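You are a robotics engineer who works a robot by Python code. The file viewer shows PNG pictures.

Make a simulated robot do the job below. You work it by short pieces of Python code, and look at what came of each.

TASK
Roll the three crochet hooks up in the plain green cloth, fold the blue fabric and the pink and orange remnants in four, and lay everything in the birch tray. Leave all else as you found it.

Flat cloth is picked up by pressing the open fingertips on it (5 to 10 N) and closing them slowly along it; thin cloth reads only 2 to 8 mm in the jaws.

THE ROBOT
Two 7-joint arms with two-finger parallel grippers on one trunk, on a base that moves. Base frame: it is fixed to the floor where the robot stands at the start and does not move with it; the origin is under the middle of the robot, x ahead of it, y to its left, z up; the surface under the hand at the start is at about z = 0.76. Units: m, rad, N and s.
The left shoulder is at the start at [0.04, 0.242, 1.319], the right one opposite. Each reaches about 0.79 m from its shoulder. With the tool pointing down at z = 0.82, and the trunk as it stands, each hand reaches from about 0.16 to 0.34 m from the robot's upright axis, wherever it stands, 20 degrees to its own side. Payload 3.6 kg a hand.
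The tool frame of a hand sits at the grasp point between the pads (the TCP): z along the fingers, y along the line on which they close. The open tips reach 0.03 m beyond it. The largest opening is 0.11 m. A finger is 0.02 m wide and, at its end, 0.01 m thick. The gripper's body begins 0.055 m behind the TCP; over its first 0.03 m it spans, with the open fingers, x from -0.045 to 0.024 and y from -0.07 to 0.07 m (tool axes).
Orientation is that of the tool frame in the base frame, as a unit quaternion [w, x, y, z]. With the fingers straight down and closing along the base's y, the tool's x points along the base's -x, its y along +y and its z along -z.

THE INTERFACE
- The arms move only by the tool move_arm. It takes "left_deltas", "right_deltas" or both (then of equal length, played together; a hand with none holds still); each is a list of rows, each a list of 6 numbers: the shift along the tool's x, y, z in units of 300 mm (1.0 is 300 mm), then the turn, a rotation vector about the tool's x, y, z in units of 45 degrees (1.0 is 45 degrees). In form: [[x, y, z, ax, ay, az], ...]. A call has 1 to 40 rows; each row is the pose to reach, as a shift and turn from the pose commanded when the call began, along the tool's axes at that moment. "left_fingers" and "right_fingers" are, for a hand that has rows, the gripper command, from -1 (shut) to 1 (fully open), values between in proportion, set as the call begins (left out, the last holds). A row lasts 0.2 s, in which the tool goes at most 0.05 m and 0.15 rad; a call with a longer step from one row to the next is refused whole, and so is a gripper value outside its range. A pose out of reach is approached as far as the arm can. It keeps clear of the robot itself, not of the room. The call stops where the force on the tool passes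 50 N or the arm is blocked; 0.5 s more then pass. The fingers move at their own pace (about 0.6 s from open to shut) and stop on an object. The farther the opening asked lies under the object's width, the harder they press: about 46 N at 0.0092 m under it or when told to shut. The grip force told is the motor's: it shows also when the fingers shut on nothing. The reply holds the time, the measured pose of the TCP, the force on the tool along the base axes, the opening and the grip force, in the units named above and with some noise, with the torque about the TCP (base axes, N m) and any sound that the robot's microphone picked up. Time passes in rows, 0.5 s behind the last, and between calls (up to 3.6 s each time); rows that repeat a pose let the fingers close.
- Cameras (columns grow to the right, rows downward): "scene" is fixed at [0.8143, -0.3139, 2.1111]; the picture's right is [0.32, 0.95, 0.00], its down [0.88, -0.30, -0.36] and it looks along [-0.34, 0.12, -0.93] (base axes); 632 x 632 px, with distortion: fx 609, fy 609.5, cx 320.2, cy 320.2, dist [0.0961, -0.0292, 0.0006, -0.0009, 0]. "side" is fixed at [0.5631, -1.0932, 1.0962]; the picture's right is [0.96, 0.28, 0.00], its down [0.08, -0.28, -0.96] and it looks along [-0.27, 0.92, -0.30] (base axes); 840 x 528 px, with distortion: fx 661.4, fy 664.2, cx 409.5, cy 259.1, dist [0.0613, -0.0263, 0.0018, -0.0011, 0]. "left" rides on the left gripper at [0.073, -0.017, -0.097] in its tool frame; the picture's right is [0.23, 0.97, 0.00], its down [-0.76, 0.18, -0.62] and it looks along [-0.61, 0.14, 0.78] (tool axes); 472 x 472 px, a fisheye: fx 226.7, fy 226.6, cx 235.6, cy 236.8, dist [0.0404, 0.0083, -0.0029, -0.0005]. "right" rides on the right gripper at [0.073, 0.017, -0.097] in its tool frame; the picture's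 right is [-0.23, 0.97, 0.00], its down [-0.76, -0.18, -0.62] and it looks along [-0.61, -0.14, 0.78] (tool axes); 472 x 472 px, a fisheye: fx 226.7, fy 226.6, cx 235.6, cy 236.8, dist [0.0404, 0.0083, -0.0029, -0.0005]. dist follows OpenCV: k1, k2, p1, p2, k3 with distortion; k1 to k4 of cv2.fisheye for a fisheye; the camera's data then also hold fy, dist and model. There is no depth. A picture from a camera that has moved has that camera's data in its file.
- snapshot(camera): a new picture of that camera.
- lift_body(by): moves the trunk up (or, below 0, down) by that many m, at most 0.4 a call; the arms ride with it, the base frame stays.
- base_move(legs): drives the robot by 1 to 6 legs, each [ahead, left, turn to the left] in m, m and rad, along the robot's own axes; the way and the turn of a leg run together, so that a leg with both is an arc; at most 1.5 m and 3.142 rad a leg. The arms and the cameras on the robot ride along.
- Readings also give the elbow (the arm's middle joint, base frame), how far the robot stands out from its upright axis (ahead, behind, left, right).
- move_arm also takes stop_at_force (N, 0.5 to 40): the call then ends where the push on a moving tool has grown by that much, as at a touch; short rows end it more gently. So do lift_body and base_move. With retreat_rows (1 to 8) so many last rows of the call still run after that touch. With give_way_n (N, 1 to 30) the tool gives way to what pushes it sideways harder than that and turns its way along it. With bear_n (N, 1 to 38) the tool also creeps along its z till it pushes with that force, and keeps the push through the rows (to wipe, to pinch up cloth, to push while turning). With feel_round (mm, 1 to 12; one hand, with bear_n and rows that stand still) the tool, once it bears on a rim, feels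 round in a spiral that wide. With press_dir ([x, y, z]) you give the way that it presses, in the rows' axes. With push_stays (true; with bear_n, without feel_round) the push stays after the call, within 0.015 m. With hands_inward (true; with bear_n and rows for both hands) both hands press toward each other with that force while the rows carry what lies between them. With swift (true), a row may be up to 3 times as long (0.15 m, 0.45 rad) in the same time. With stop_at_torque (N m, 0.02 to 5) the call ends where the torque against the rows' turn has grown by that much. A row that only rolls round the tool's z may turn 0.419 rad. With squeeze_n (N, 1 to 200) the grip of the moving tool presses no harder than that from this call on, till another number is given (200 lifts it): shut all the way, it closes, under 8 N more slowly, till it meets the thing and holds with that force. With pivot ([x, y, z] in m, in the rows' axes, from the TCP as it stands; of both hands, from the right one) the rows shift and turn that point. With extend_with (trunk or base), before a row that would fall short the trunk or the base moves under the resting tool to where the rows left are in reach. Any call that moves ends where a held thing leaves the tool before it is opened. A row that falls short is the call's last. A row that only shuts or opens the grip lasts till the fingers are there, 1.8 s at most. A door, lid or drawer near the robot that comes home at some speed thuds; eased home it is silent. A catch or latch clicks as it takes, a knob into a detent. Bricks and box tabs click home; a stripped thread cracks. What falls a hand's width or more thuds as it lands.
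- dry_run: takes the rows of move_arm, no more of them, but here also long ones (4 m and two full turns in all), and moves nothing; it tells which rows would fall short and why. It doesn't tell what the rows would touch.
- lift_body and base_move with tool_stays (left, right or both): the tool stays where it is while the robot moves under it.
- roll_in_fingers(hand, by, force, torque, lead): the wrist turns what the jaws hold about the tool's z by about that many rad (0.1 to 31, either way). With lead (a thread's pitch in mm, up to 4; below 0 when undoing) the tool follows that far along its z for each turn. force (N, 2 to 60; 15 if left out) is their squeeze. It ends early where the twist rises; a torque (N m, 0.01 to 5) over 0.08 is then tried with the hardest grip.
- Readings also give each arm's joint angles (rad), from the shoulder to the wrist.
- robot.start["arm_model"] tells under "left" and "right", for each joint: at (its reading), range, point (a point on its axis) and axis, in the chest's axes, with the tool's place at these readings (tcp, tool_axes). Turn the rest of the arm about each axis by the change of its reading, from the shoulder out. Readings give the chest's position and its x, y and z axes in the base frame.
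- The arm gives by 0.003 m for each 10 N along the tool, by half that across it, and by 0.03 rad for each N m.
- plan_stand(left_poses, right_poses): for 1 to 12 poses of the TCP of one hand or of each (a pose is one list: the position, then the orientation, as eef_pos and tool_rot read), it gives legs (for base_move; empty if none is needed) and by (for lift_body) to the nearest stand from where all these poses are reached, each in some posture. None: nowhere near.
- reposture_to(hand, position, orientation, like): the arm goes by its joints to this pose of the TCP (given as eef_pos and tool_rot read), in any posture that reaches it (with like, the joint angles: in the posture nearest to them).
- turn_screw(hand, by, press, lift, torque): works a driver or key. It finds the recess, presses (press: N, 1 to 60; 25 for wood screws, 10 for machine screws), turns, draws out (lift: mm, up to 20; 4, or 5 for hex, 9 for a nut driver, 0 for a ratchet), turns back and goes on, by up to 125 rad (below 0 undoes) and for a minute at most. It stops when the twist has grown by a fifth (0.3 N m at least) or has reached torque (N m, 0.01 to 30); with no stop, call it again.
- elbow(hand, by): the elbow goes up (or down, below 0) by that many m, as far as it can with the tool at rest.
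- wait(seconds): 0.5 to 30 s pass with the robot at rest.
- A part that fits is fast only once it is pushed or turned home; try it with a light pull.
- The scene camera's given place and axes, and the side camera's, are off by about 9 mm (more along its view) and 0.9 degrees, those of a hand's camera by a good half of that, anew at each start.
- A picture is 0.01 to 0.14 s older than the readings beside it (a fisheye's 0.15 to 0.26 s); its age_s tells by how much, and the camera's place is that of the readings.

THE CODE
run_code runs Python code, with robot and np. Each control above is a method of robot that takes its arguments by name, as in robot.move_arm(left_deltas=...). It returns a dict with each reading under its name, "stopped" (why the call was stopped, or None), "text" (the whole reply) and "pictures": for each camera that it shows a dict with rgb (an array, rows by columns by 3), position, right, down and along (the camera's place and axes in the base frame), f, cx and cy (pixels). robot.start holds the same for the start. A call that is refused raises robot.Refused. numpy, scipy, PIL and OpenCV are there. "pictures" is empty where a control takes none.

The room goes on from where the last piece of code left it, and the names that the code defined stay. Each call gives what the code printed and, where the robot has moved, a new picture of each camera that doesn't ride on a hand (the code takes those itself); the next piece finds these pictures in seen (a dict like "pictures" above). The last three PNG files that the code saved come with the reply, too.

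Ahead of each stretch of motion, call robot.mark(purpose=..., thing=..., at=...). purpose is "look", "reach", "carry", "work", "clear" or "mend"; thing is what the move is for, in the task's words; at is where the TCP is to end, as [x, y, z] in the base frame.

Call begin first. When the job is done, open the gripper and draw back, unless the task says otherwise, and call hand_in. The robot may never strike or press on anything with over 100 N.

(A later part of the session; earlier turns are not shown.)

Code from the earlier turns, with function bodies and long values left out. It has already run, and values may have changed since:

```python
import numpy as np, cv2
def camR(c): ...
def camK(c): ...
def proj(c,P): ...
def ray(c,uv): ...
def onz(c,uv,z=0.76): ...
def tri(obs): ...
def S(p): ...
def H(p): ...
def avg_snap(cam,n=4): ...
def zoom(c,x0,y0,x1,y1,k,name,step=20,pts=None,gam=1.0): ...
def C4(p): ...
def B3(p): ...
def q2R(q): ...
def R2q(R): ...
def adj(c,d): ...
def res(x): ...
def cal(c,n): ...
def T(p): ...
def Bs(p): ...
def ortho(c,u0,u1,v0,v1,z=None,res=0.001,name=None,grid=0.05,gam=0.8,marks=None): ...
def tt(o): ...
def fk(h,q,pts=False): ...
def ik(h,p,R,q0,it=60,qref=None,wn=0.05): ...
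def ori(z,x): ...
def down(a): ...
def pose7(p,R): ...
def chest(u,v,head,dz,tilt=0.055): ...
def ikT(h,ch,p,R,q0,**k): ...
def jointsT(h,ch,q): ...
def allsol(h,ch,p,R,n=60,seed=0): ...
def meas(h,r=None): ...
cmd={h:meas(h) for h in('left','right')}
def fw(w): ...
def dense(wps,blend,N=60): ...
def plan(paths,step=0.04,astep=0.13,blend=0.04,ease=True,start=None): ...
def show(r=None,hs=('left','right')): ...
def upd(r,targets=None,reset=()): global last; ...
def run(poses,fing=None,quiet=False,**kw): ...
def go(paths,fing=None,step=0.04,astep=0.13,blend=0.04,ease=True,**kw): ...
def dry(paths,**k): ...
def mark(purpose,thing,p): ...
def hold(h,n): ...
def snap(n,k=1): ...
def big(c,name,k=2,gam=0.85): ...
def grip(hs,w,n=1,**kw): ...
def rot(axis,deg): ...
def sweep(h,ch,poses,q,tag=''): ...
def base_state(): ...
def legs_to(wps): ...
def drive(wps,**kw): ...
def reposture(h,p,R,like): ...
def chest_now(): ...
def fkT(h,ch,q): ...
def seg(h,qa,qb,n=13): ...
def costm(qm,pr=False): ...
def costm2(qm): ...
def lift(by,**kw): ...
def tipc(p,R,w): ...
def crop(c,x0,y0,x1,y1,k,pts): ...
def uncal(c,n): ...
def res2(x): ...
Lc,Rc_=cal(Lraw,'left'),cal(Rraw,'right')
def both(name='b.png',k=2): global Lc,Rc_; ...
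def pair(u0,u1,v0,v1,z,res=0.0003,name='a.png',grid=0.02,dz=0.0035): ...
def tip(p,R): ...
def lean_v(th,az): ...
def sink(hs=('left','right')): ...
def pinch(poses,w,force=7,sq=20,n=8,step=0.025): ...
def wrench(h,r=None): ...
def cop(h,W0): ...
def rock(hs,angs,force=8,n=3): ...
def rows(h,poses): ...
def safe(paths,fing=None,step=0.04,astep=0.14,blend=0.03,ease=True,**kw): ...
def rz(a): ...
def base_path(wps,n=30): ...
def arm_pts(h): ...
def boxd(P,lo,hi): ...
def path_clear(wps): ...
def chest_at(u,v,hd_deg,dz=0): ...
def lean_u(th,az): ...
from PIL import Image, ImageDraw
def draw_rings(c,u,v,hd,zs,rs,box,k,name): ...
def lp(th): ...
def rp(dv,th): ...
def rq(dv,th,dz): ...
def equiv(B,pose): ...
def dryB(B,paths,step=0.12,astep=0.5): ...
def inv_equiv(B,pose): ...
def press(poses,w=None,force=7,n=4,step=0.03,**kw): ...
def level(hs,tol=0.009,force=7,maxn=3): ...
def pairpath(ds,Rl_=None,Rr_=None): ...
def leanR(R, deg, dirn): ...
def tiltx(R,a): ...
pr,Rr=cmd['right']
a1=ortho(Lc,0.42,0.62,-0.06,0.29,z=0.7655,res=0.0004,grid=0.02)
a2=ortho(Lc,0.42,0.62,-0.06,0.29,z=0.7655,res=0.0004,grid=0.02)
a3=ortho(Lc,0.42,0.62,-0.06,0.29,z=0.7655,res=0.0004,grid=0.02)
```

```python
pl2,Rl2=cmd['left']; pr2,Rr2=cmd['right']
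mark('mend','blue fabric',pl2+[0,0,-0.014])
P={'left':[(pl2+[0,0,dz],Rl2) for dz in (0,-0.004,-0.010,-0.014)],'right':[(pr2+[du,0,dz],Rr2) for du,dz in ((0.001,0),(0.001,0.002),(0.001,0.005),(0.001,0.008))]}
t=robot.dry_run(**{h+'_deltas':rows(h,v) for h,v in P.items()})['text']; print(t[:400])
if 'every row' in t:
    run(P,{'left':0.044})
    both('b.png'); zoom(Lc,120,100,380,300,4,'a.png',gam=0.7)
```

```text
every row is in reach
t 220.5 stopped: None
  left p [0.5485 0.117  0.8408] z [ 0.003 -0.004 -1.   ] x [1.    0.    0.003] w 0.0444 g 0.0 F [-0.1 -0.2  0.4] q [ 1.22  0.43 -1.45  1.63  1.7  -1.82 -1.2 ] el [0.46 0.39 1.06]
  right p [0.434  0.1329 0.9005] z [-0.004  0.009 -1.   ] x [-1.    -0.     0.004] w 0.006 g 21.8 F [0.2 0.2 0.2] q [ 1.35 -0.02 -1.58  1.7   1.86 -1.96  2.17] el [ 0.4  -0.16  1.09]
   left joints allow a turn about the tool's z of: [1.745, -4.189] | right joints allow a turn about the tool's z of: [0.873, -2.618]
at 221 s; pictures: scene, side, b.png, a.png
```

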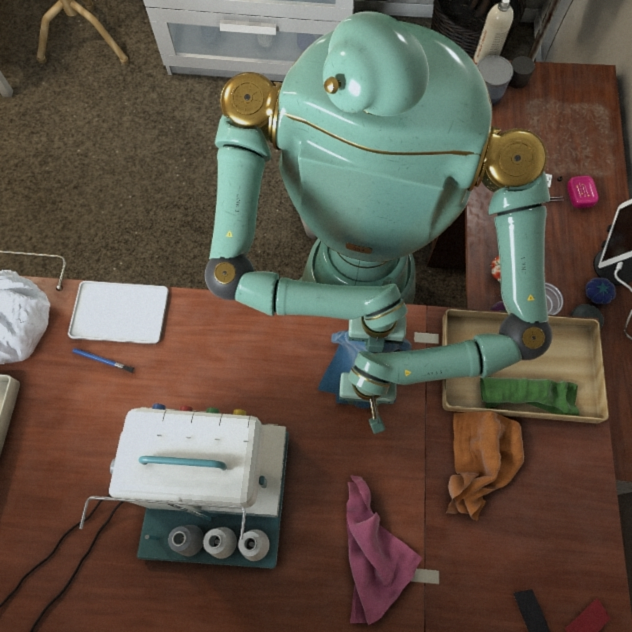

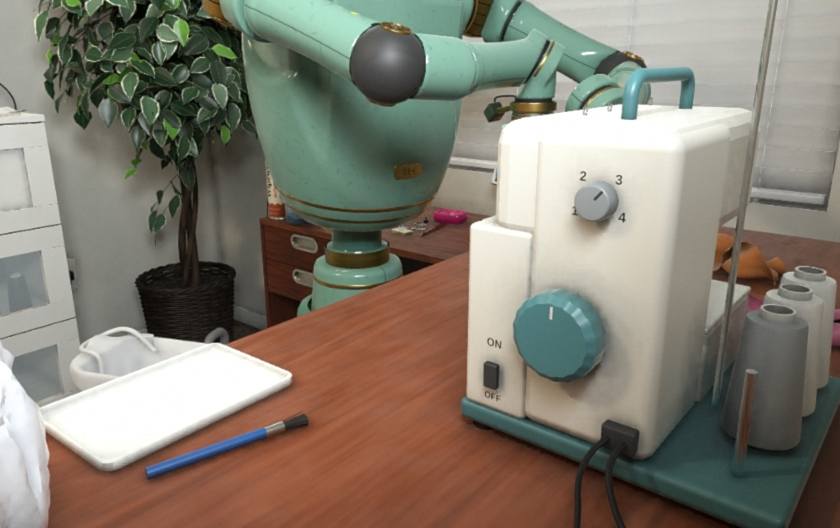

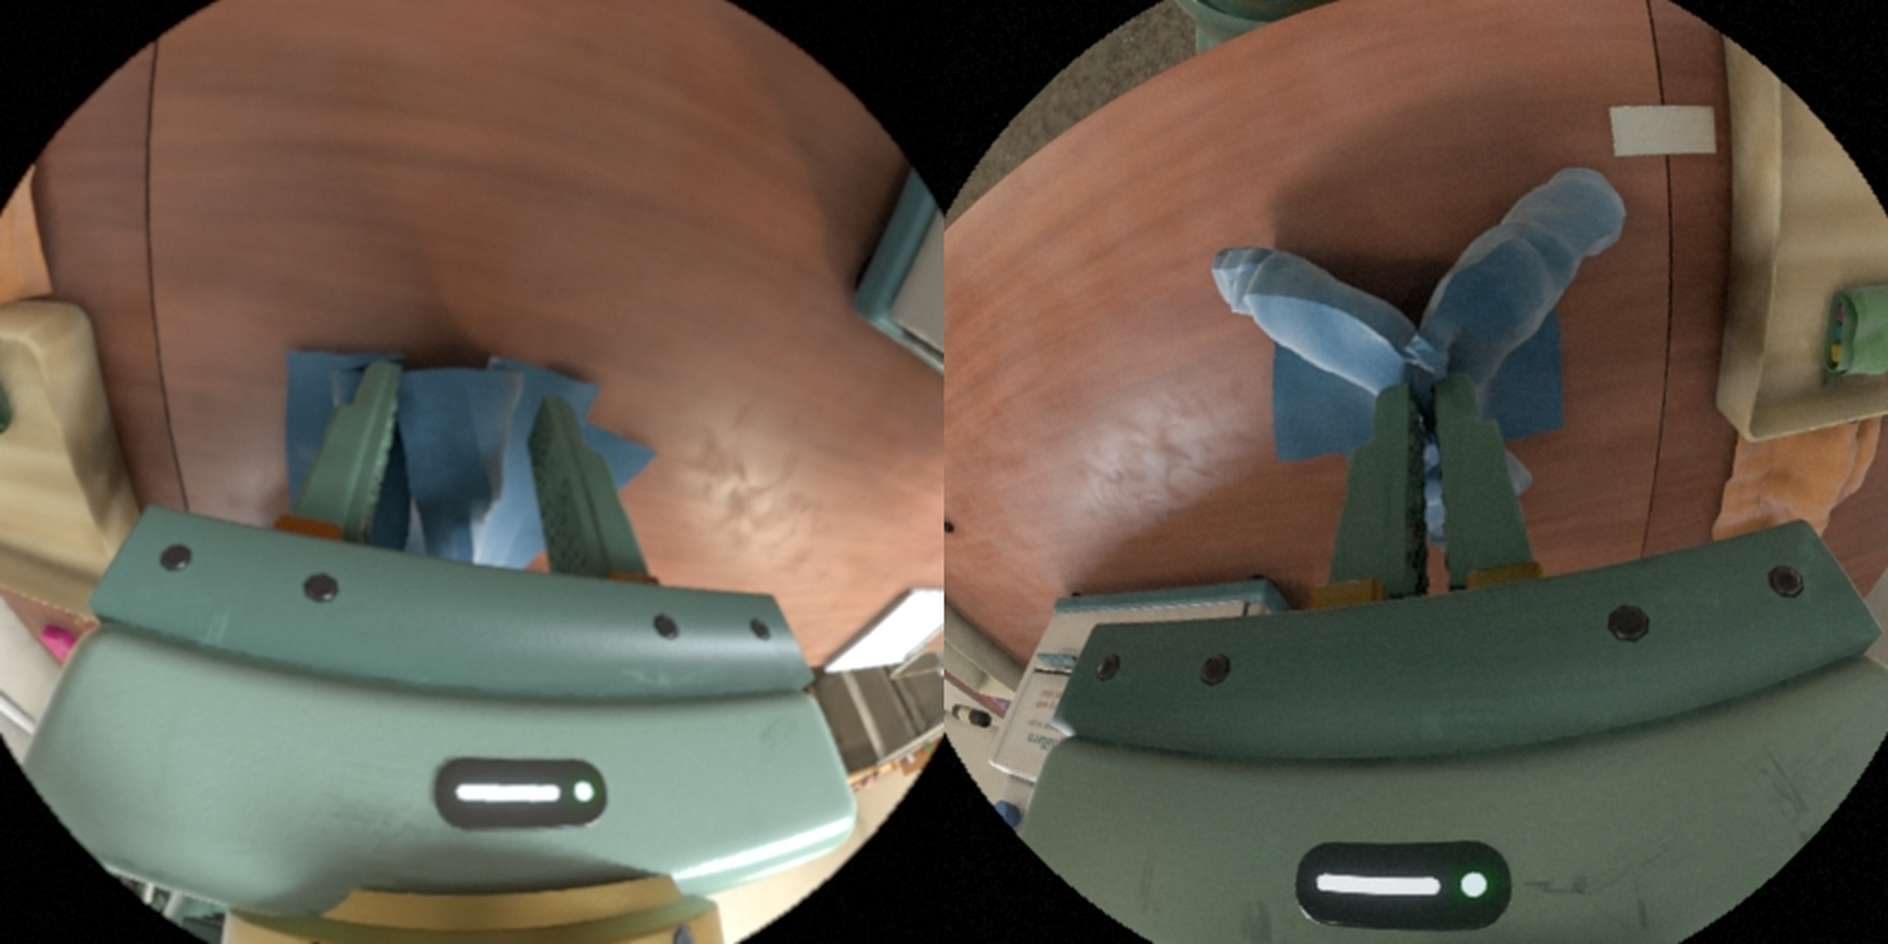

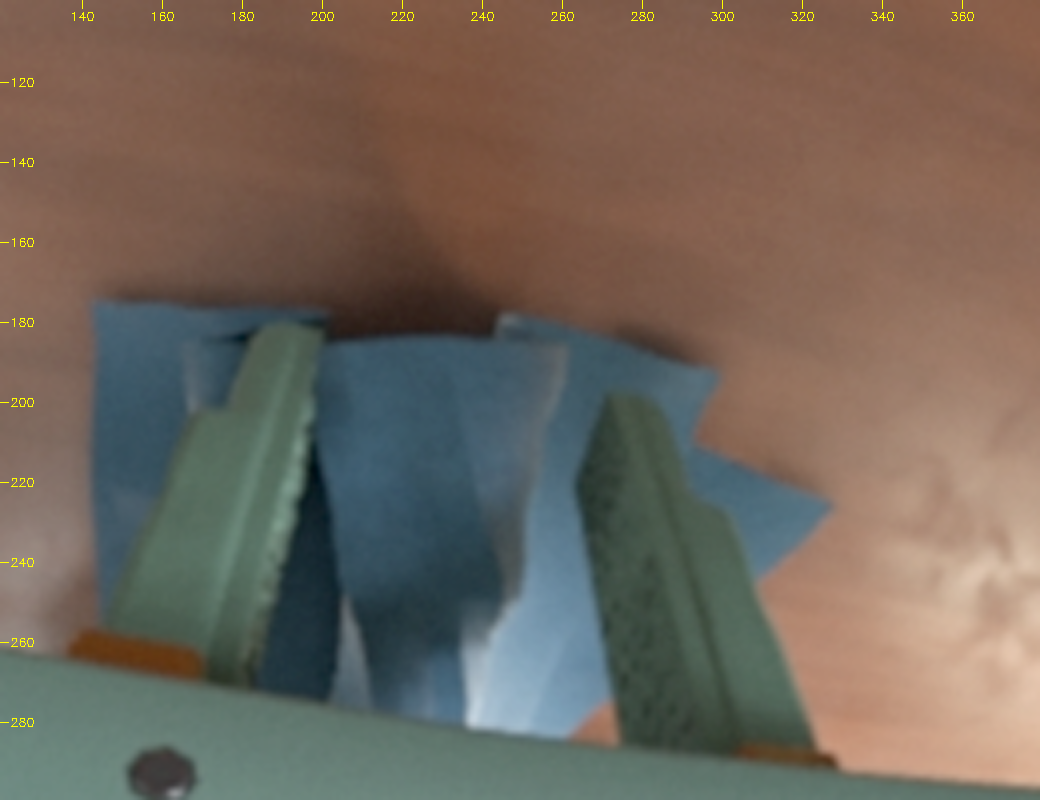

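```python
c=Lc; o=T(c['position']); print('cam',o)
pr3,_=meas('right'); apex=pr3+np.array([0.009,-0.012,-0.03+0.013+0.003])
def on_sphere(c,px,ctr,rad):
    d=T(ray(c,np.array([px]))[0]); o=T(c['position']); b=d@(o-ctr); disc=b*b-((o-ctr)@(o-ctr)-rad**2)
    if disc<0: return ('miss',np.sqrt((o-ctr)@(o-ctr)-b*b),o-b*d)
    return o+(-b-np.sqrt(disc))*d,o+(-b+np.sqrt(disc))*d
for px in [(215,184),(238,184),(260,186),(167,186)]:
    print(px,[np.round(x,3) for x in on_sphere(c,px,apex,0.143) if not isinstance(x,str)], [T(onz(c,np.array([px]),z))[0].round(3) for z in (0.79,0.80,0.815)])
for px in [(143,175),(298,192),(328,226),(201,178),(244,179)]: print(px,T(onz(c,np.array([px]),0.7655))[0].round(3))
zoom(Rc_,220,200,330,300,8,'a.png',gam=0.7)
s=snap('scene',4); zoom(s,300,320,430,430,8,'b.png',gam=0.6)
```

```text
cam [0.6215 0.1338 0.9406]
(215, 184) [array([0.583, 0.132, 0.859]), array([0.553, 0.13 , 0.796])] [array([0.55, 0.13, 0.79]), array([0.555, 0.13 , 0.8  ]), array([0.562, 0.131, 0.815])]
(238, 184) [array([0.582, 0.122, 0.852]), array([0.561, 0.116, 0.806])] [array([0.554, 0.114, 0.79 ]), array([0.558, 0.115, 0.8  ]), array([0.565, 0.117, 0.815])]
(260, 186) [array([0.578, 0.11 , 0.84 ]), array([0.571, 0.106, 0.825])] [array([0.556, 0.098, 0.79 ]), array([0.56, 0.1 , 0.8 ]), array([0.567, 0.104, 0.815])]
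(167, 186) [array([0.581, 0.15 , 0.865]), array([0.545, 0.164, 0.796])] [array([0.542, 0.165, 0.79 ]), array([0.547, 0.163, 0.8  ]), array([0.555, 0.16 , 0.815])]
(143, 175) [0.536 0.192 0.766]
(298, 192) [0.548 0.057 0.766]
(328, 226) [0.52  0.012 0.766]
(201, 178) [0.542 0.142 0.766]
(244, 179) [0.549 0.107 0.766]
at 221 s; pictures: a.png, b.png
```

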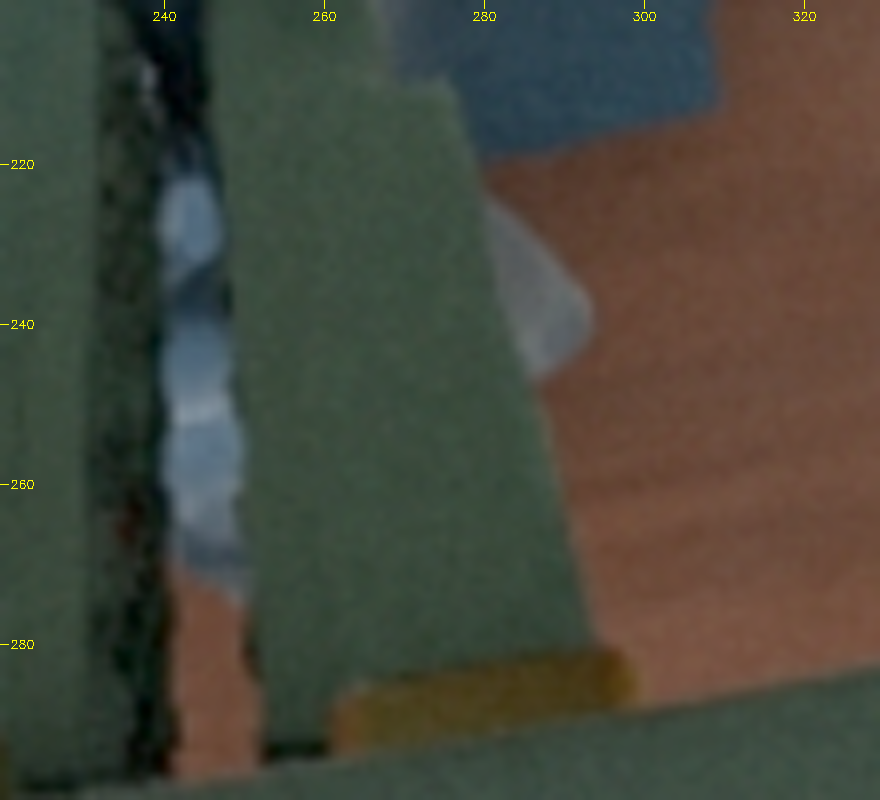

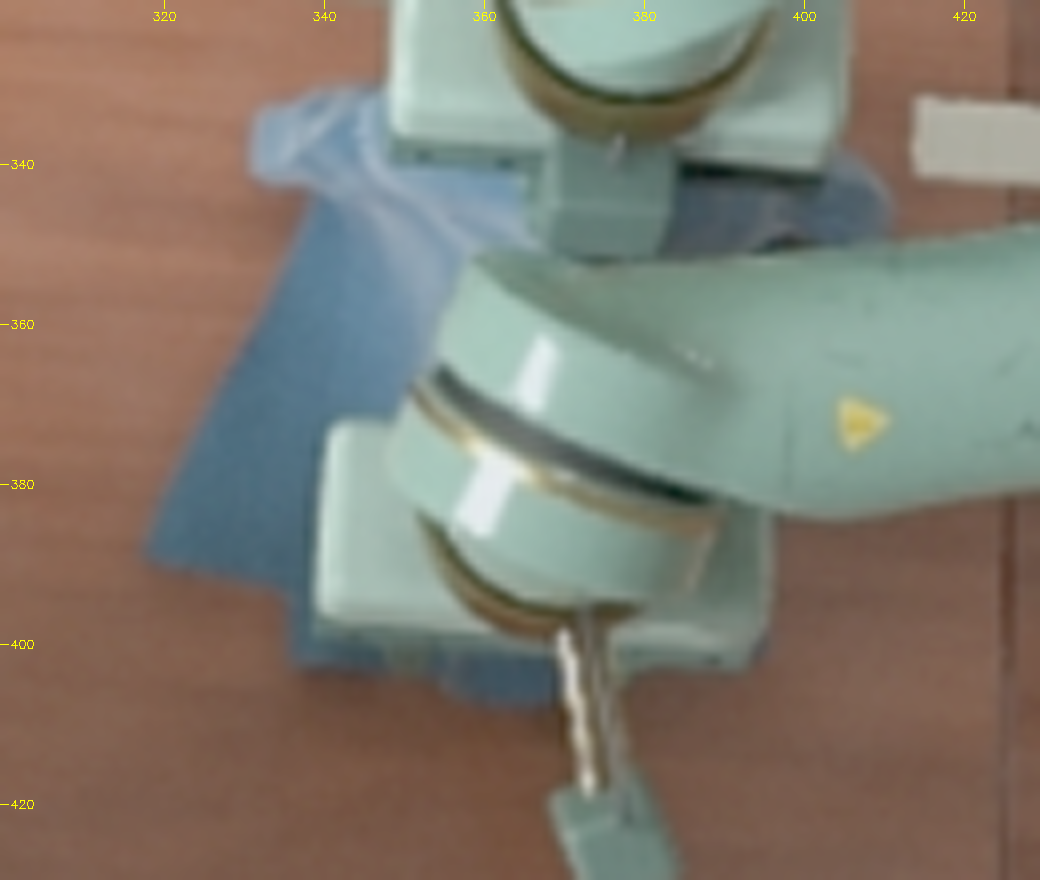

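```python
pl3,Rl3=cmd['left']; pr3,Rr3=cmd['right']
mark('mend','blue fabric',(0.543,0.126,0.806))
P=plan({'left':[((0.547,0.121,0.849),Rl3),((0.544,0.127,0.845),Rl3),((0.543,0.126,0.825),Rl3),((0.543,0.125,0.806),Rl3)],'right':[(pr3+[-0.002,0.001,-0.004],Rr3),(pr3+[-0.004,0.002,-0.008],Rr3),(pr3+[-0.005,0.003,-0.016],Rr3),(pr3+[-0.005,0.003,-0.024],Rr3)]},0.012,0.1,0.005)
t=robot.dry_run(**{h+'_deltas':rows(h,v) for h,v in P.items()})['text']; print(len(P['left']),t[:400])
if 'every row' in t:
    run(P,{'left':0.048})
    both('b.png'); zoom(Lc,100,100,380,300,4,'a.png',gam=0.7)
```

```text
6 every row is in reach
t 222.1 stopped: None
  left p [0.5427 0.1257 0.8055] z [ 0.003 -0.004 -1.   ] x [1.    0.    0.003] w 0.0483 g 0.2 F [-0.3 -0.   0.3] q [ 1.15  0.44 -1.46  1.6   1.6  -1.75 -1.26] el [0.45 0.4  1.04]
  right p [0.4281 0.1358 0.8763] z [-0.004  0.009 -1.   ] x [-1.    -0.     0.004] w 0.006 g 22.1 F [0.2 0.3 0.5] q [ 1.3  -0.02 -1.6   1.68  1.79 -1.92  2.15] el [ 0.39 -0.15  1.07]
   left joints allow a turn about the tool's z of: [1.745, -4.189] | right joints allow a turn about the tool's z of: [0.873, -0.873]
at 222 s; pictures: scene, side, b.png, a.png
```

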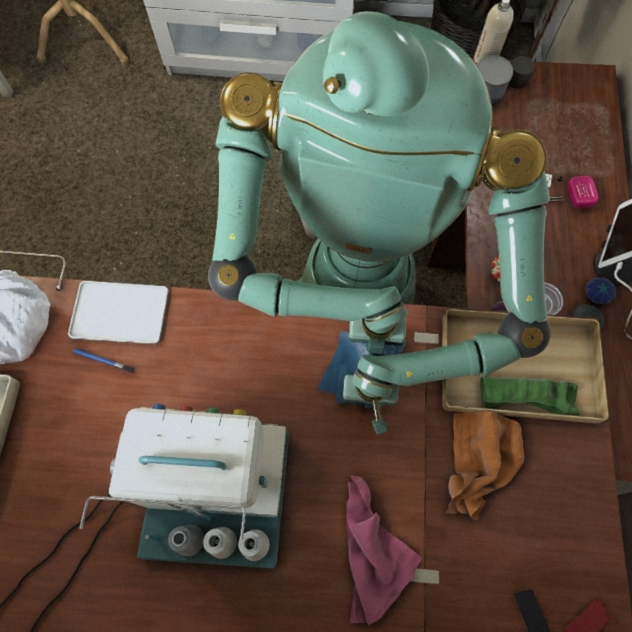

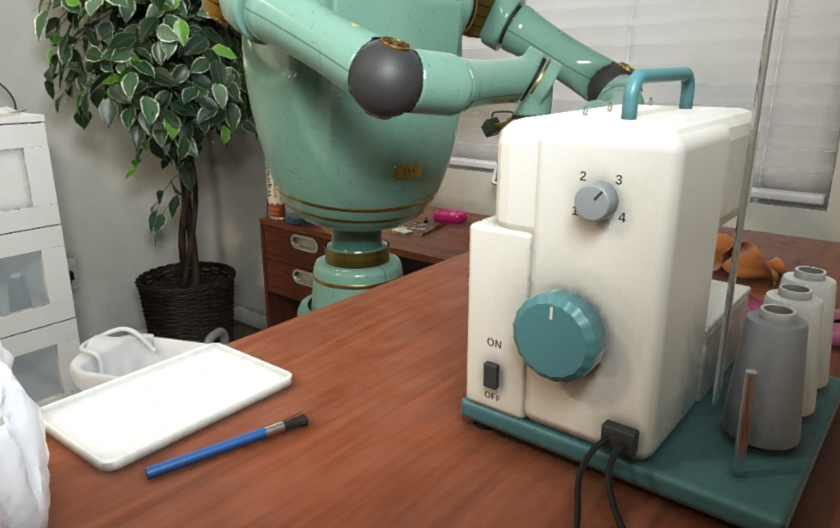

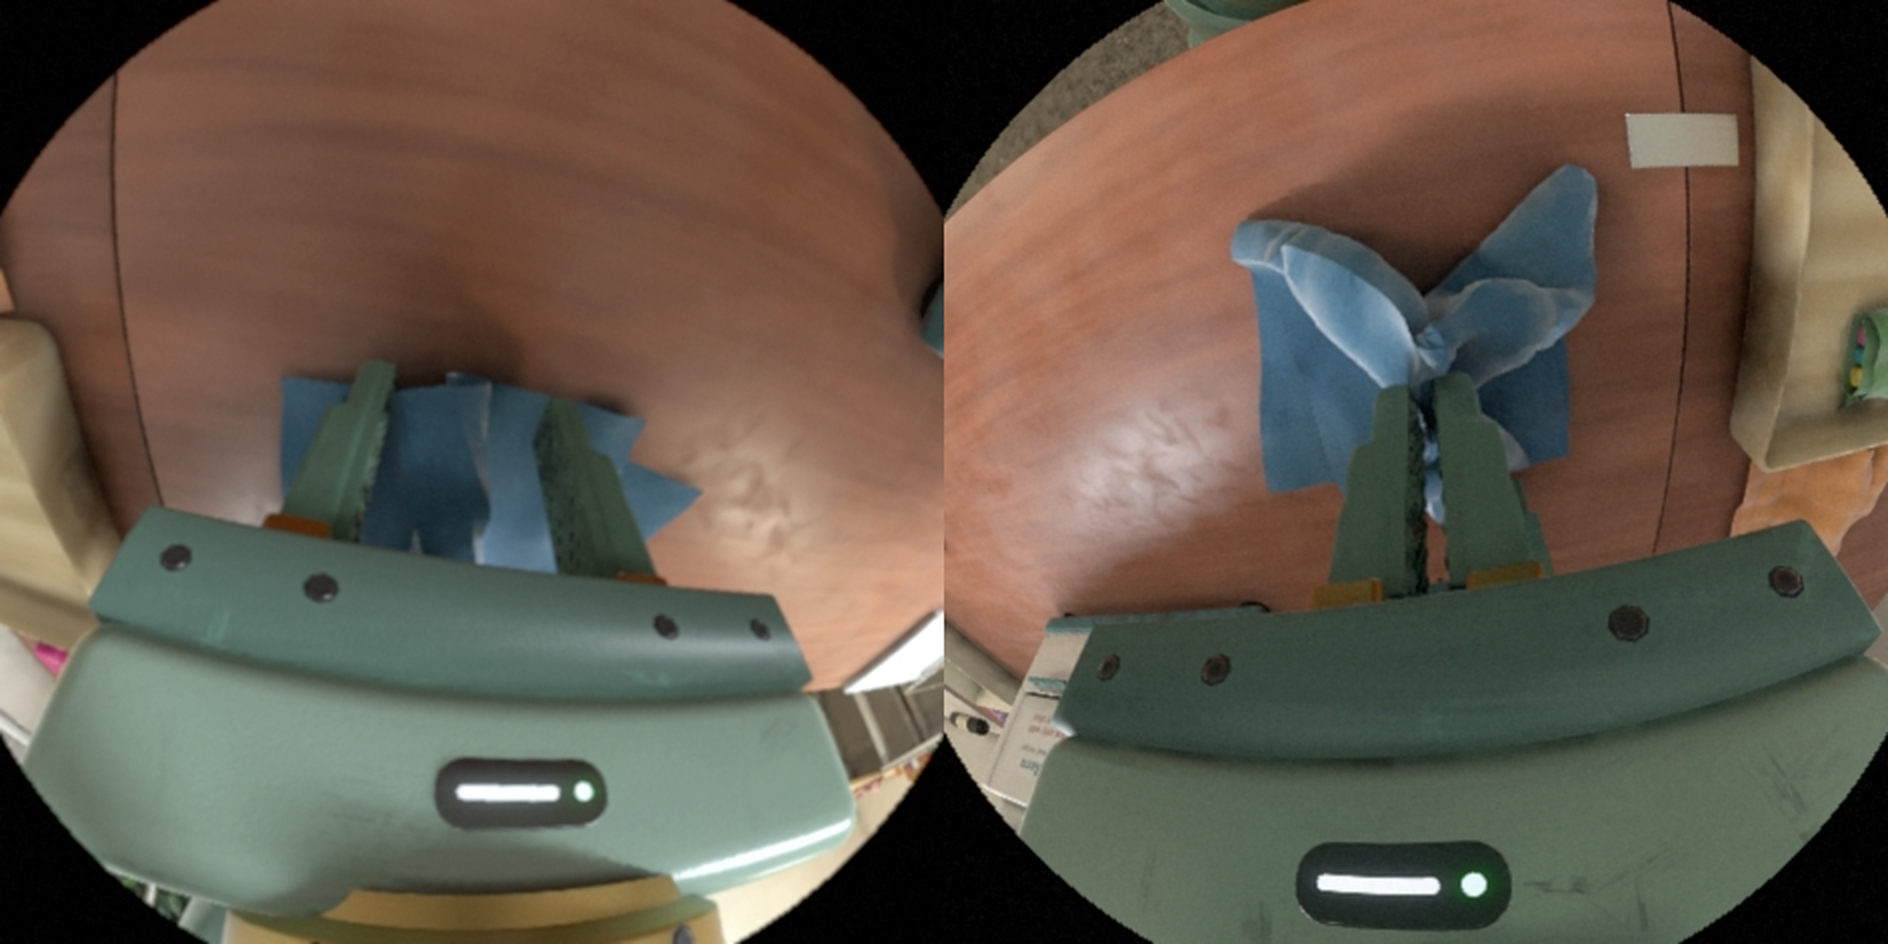

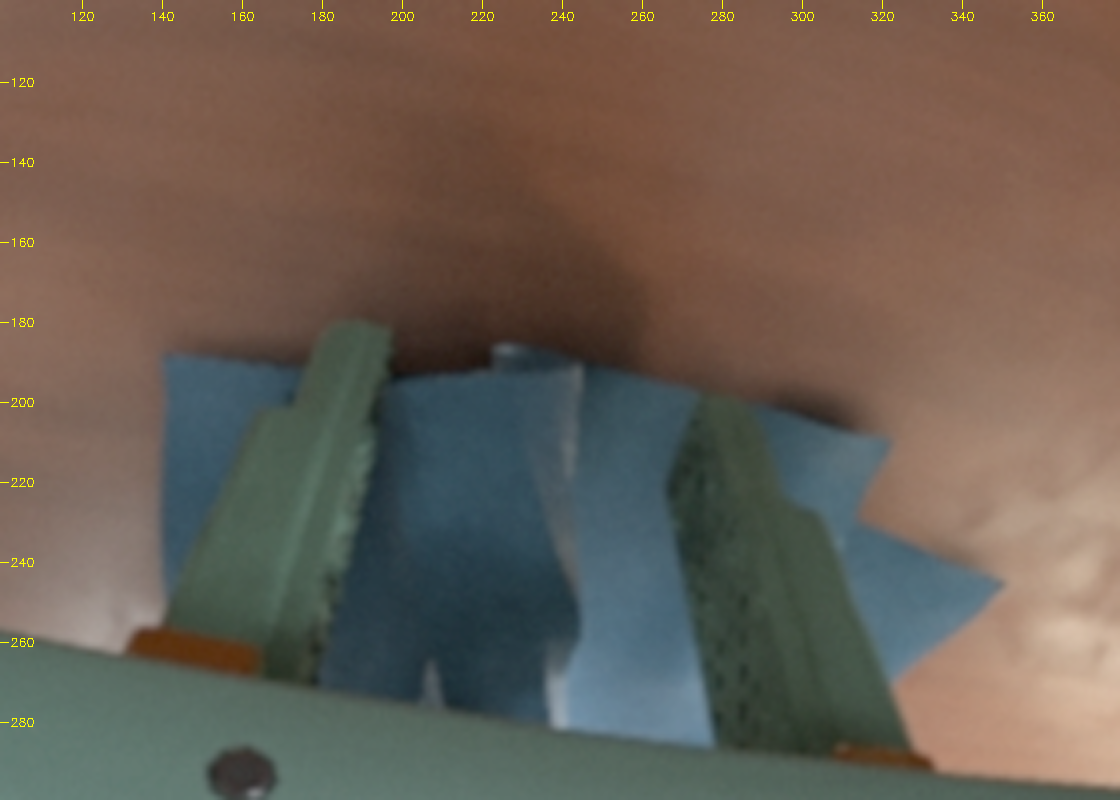

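```python
pl3,Rl3=cmd['left']
r=run({'left':[(pl3+np.array([-0.0005,0.003,-0.003])*min(1,k/4),Rl3) for k in range(1,12)]},{'left':0.0},squeeze_n=20)
both('b.png'); zoom(Lc,100,100,380,300,4,'a.png',gam=0.7)
```

```text
t 225.0 stopped: None
  left p [0.5421 0.1283 0.8026] z [ 0.003 -0.004 -1.   ] x [1.    0.    0.003] w 0.0023 g 19.7 F [0.2 0.1 0.5] q [ 1.14  0.44 -1.46  1.61  1.59 -1.74 -1.26] el [0.45 0.4  1.04]
   left joints allow a turn about the tool's z of: [1.745, -4.189]
at 225 s; pictures: scene, side, b.png, a.png
```

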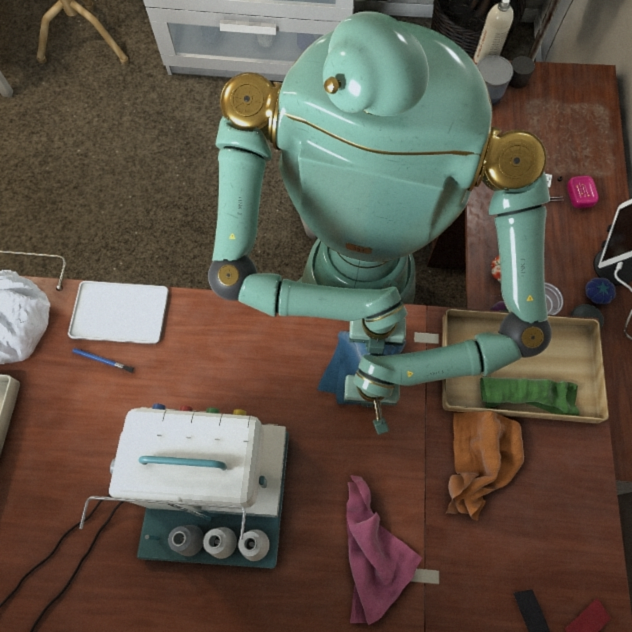

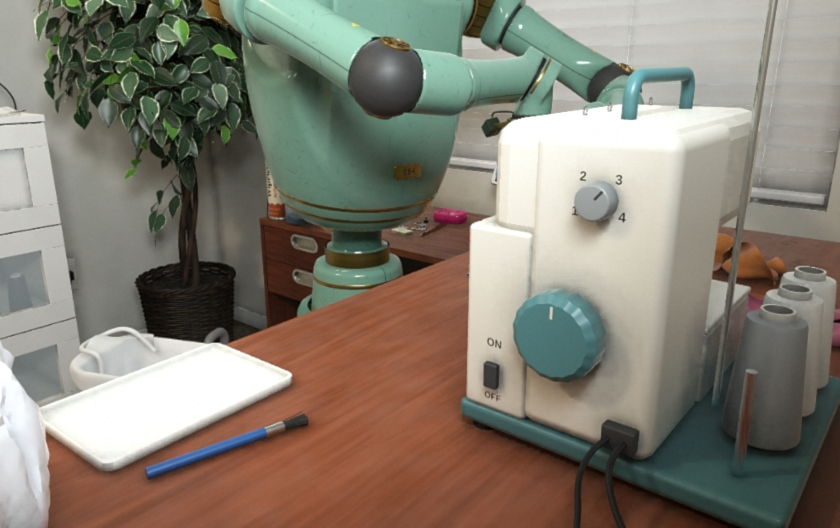

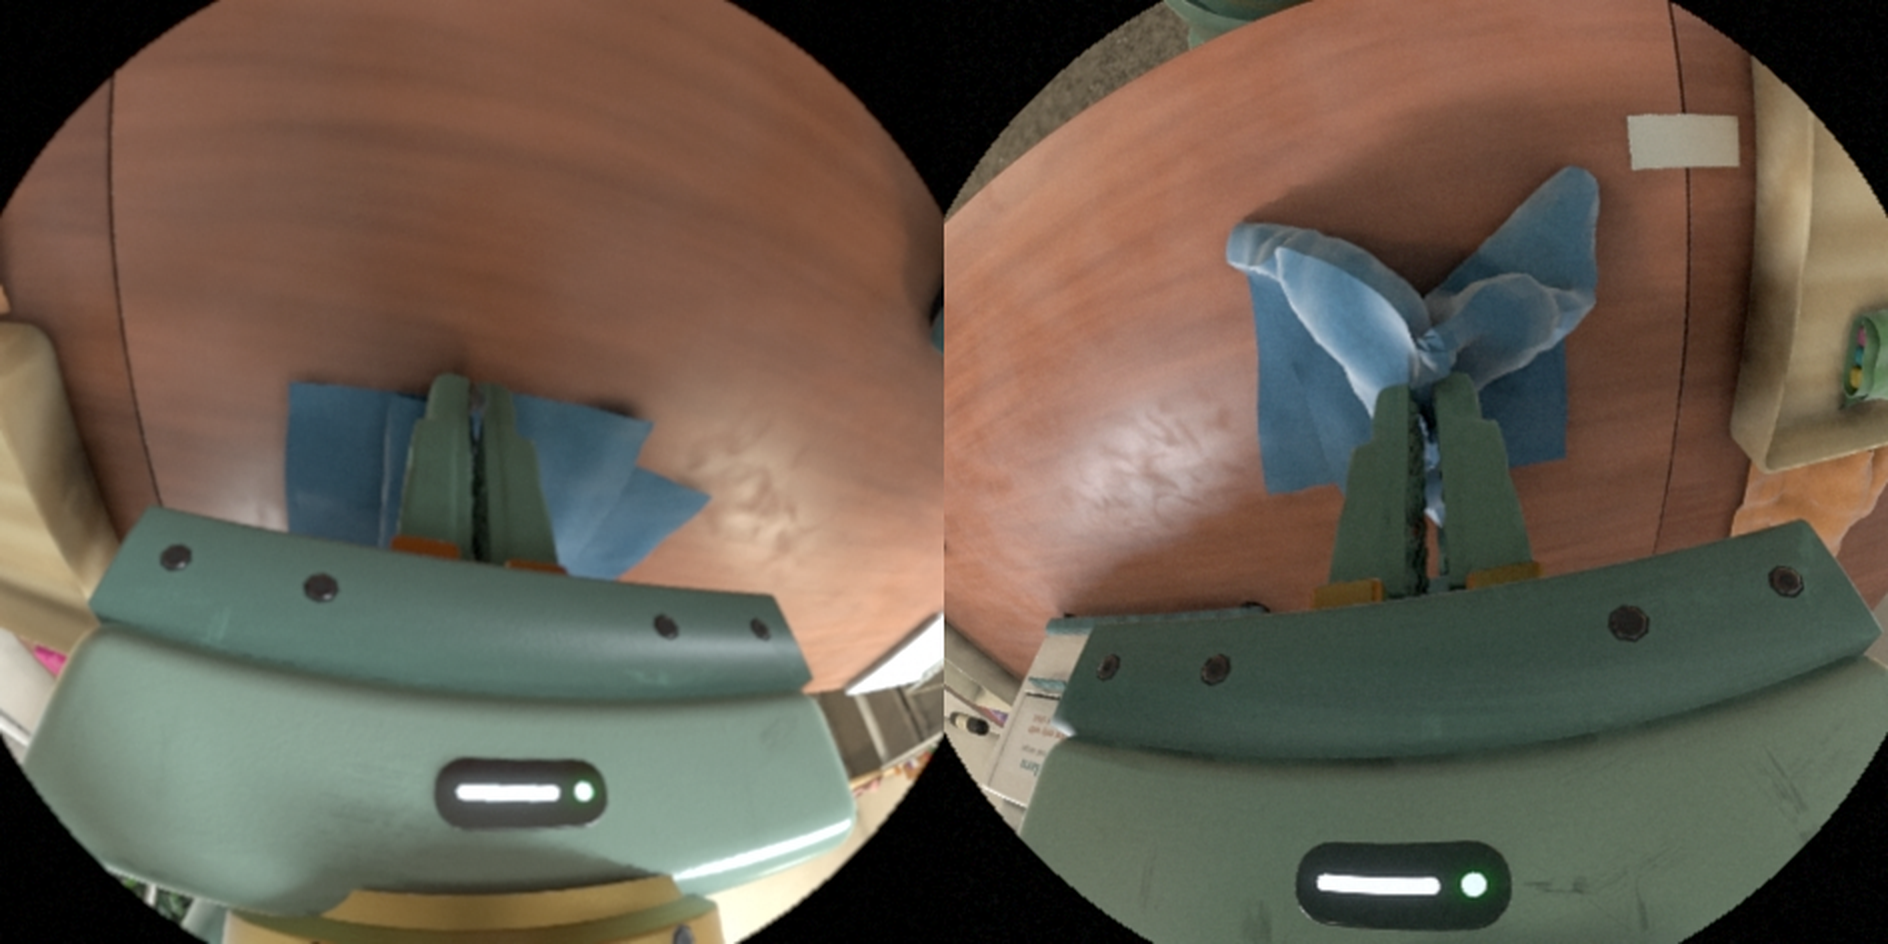

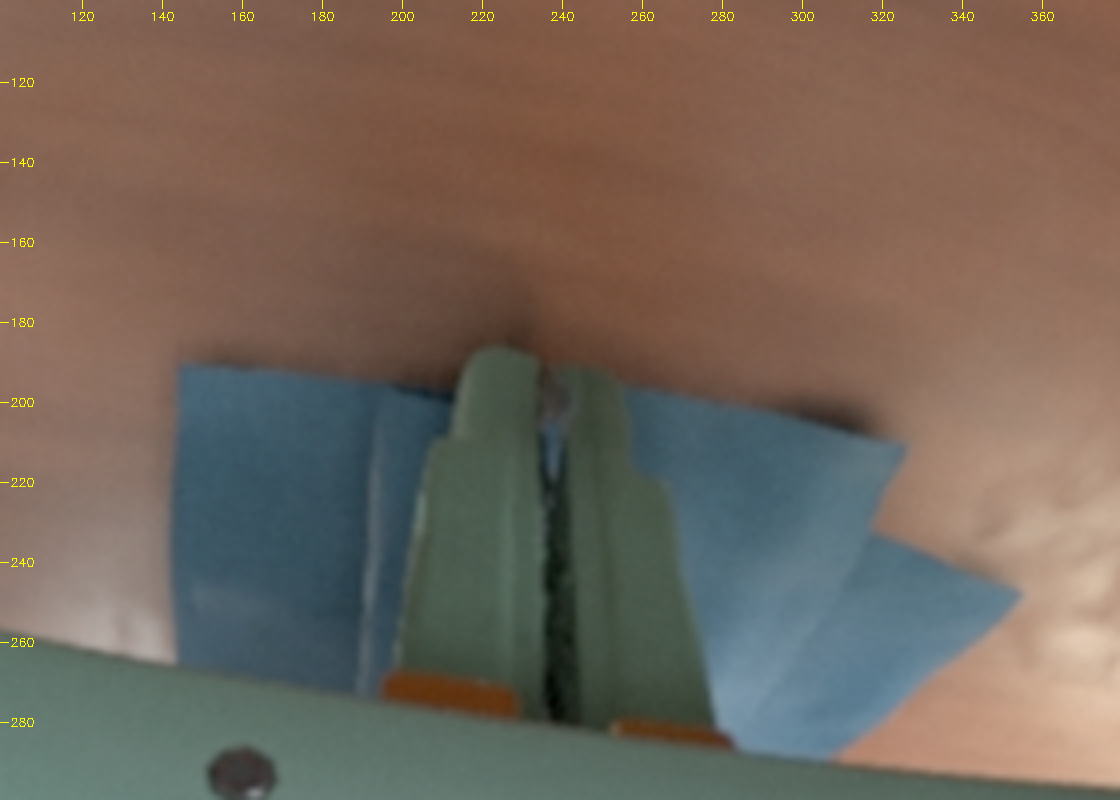

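```python
pl3,Rl3=cmd['left']; pr3,Rr3=cmd['right']
mark('work','blue fabric',(0.422,0.085,0.955))
r=safe({'left':[((0.551,0.124,0.85),Rl3),((0.552,0.118,0.90),Rl3),((0.552,0.072,0.958),Rl3)],'right':[((0.425,0.135,0.88),Rr3),((0.422,0.131,0.90),Rr3),((0.422,0.085,0.955),Rr3)]},step=0.025,blend=0.02)
both('b.png'); sd=snap('side'); s=snap('scene',2); zoom(s,280,300,440,440,7,'a.png',gam=0.6)
```

```text
t 226.9 stopped: None
  left p [0.5519 0.0715 0.9579] z [ 0.003 -0.004 -1.   ] x [1.    0.    0.003] w 0.0023 g 19.6 F [-0.1 -0.  -0.2] q [ 1.5   0.32 -1.45  1.63  2.03 -2.   -1.01] el [0.49 0.36 1.14]
  right p [0.4218 0.0845 0.9556] z [-0.004  0.011 -1.   ] x [-1.    -0.002  0.004] w 0.006 g 21.9 F [0.7 0.5 0.7] q [ 1.5   0.14 -1.54  1.92  2.04 -1.99  2.26] el [ 0.4  -0.21  1.13]
   left joints allow a turn about the tool's z of: [2.269, -4.712] | right joints allow a turn about the tool's z of: [0.873, -5.585]
at 228 s; pictures: scene, side, b.png, a.png
```

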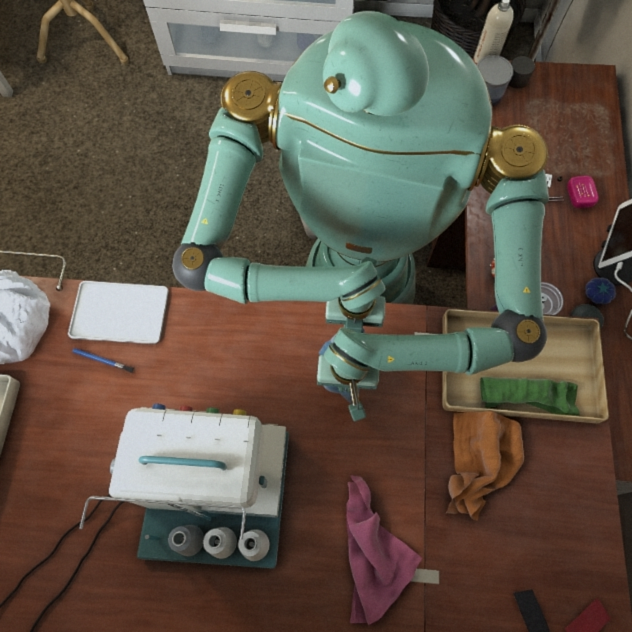

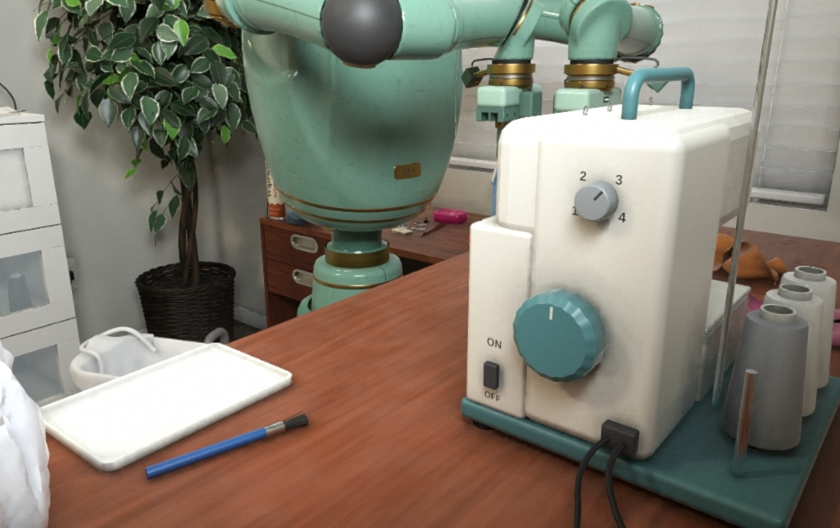

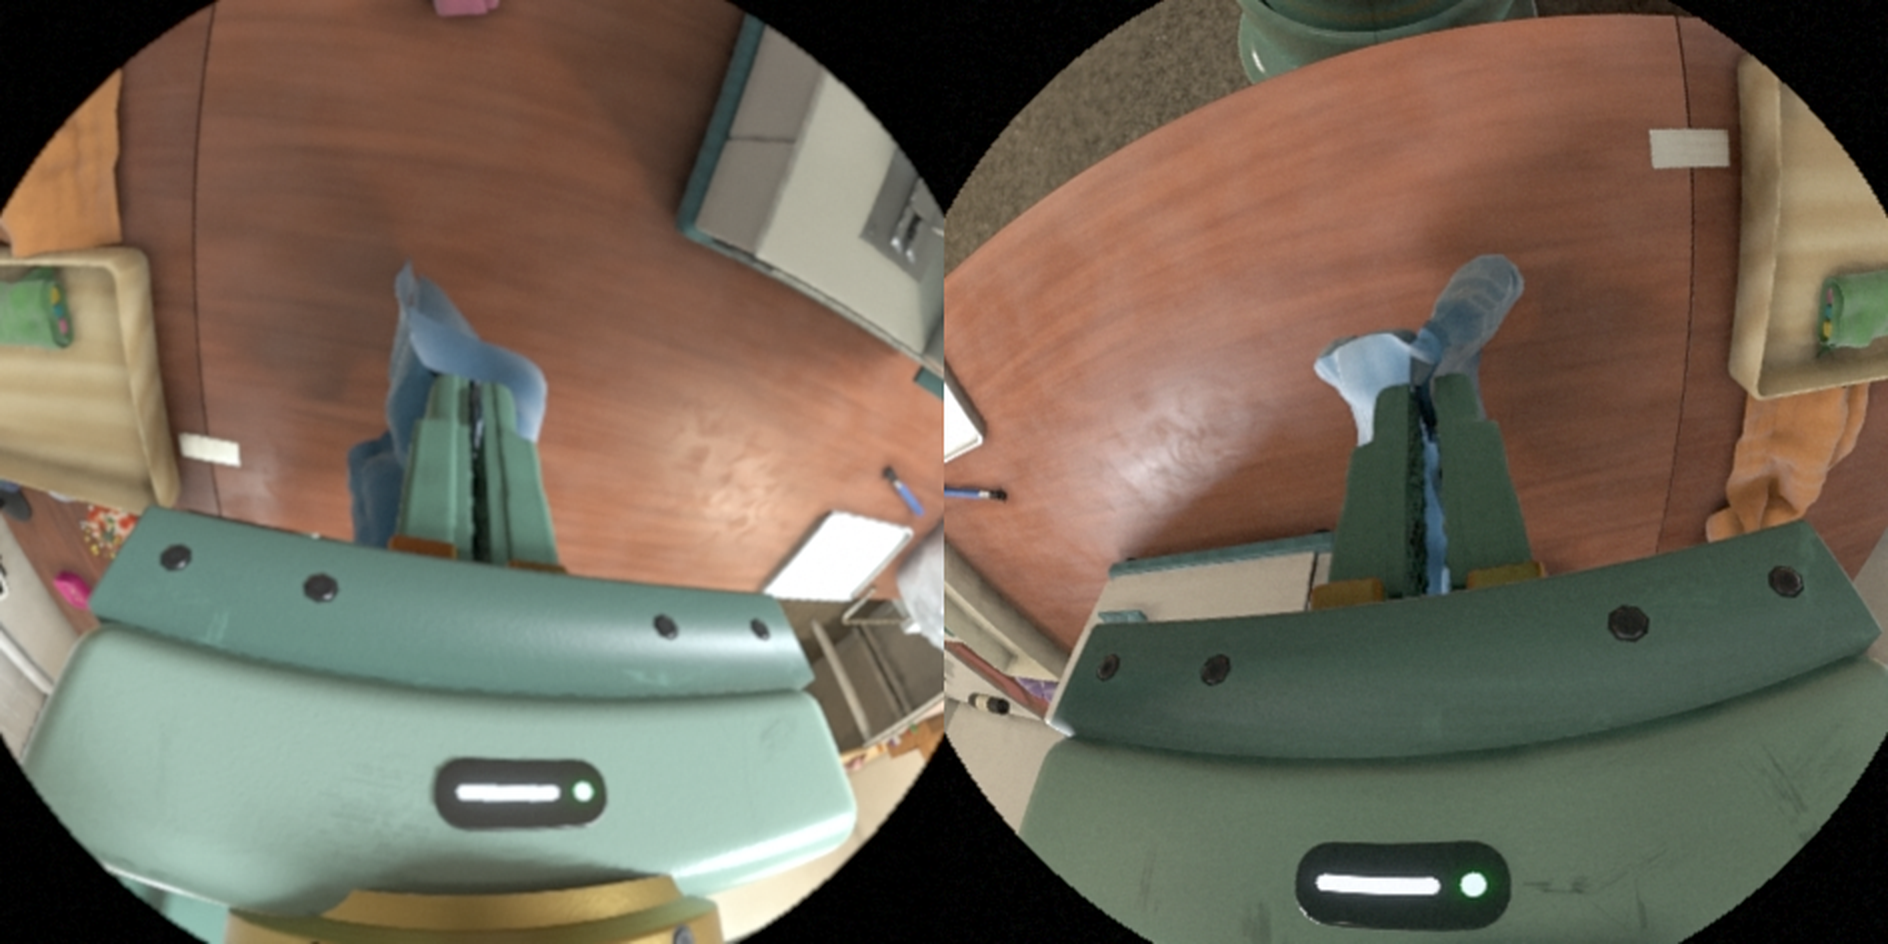

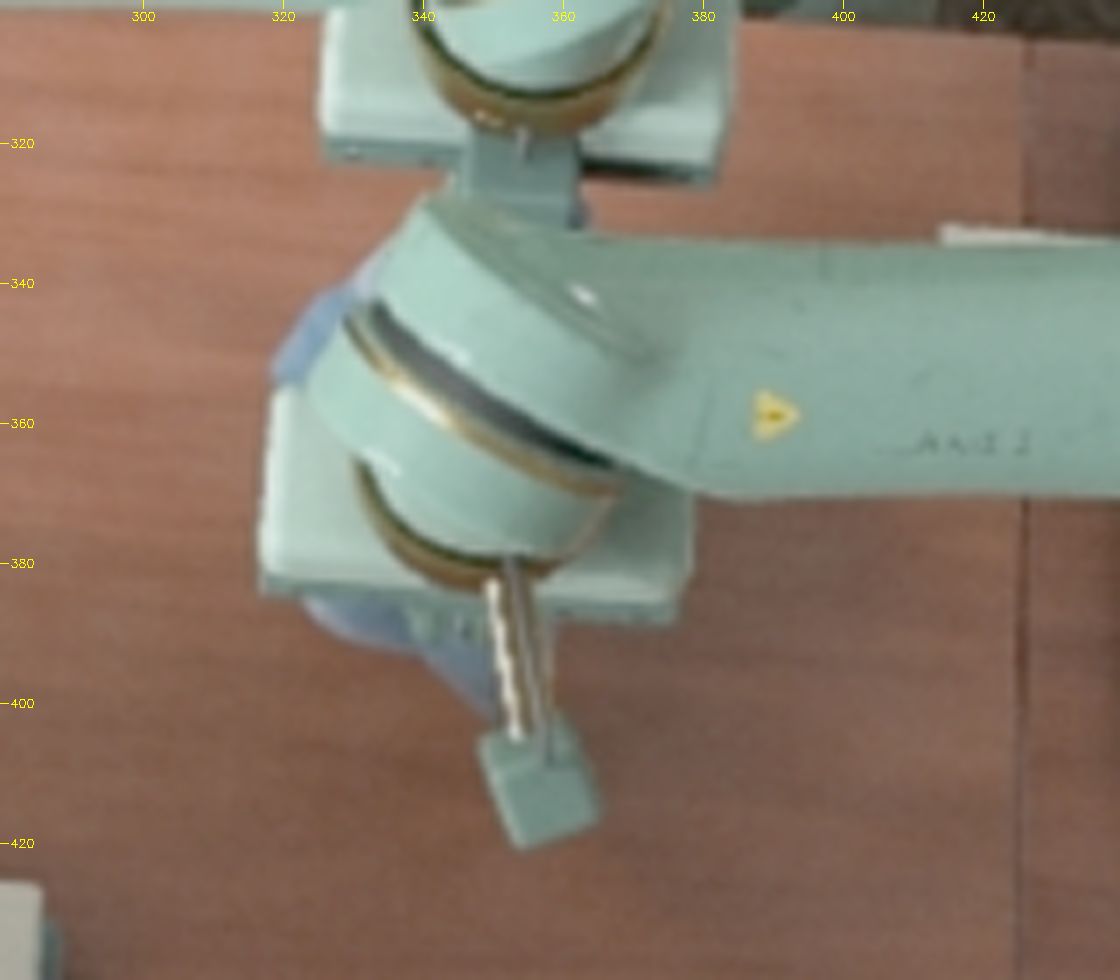

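```python
pl,Rl=cmd['left']; pr,Rr=cmd['right']
tl=pl+0.03*Rl[:,2]; tr=pr+0.03*Rr[:,2]; print(tl,tr)
way=[(-0.06,-0.004,0),(-0.035,-0.036,0),(0.015,-0.066,0),(0.075,-0.10,4),(0.118,-0.135,9),(0.135,-0.155,12)]
PL=[tip(tl+[0,dv,dz],leanR(Rl,a,(0,1))) for dv,dz,a in way]; PR=[tip(tr+[0,dv,dz],leanR(Rr,a,(0,1))) for dv,dz,a in way]
mark('work','blue fabric',PR[-1][0])
r=safe({'left':PL,'right':PR},step=0.024,blend=0.02)
both('b.png'); pair(0.34,0.64,-0.02,0.31,0.765,res=0.0005)
```

```text
[0.5521 0.0717 0.928 ] [0.4218 0.0852 0.9252]
NOT RUN: right hand would fall short: row 13, 14 (row 13: joint 2 at its end (1 is at the shoulder); short by 0.004 m and 0.0 rad; no clear posture reaches the last pose from here; it does with the base 0.071 m ahead and 0.071 to the left; it does with the tool turned by [0.244, 0.087, -0.035] rad about the base axes; with extend_with the robot looks for a place from which the rows are in reach)
at 228 s; pictures: scene, side, b.png, a.png
```

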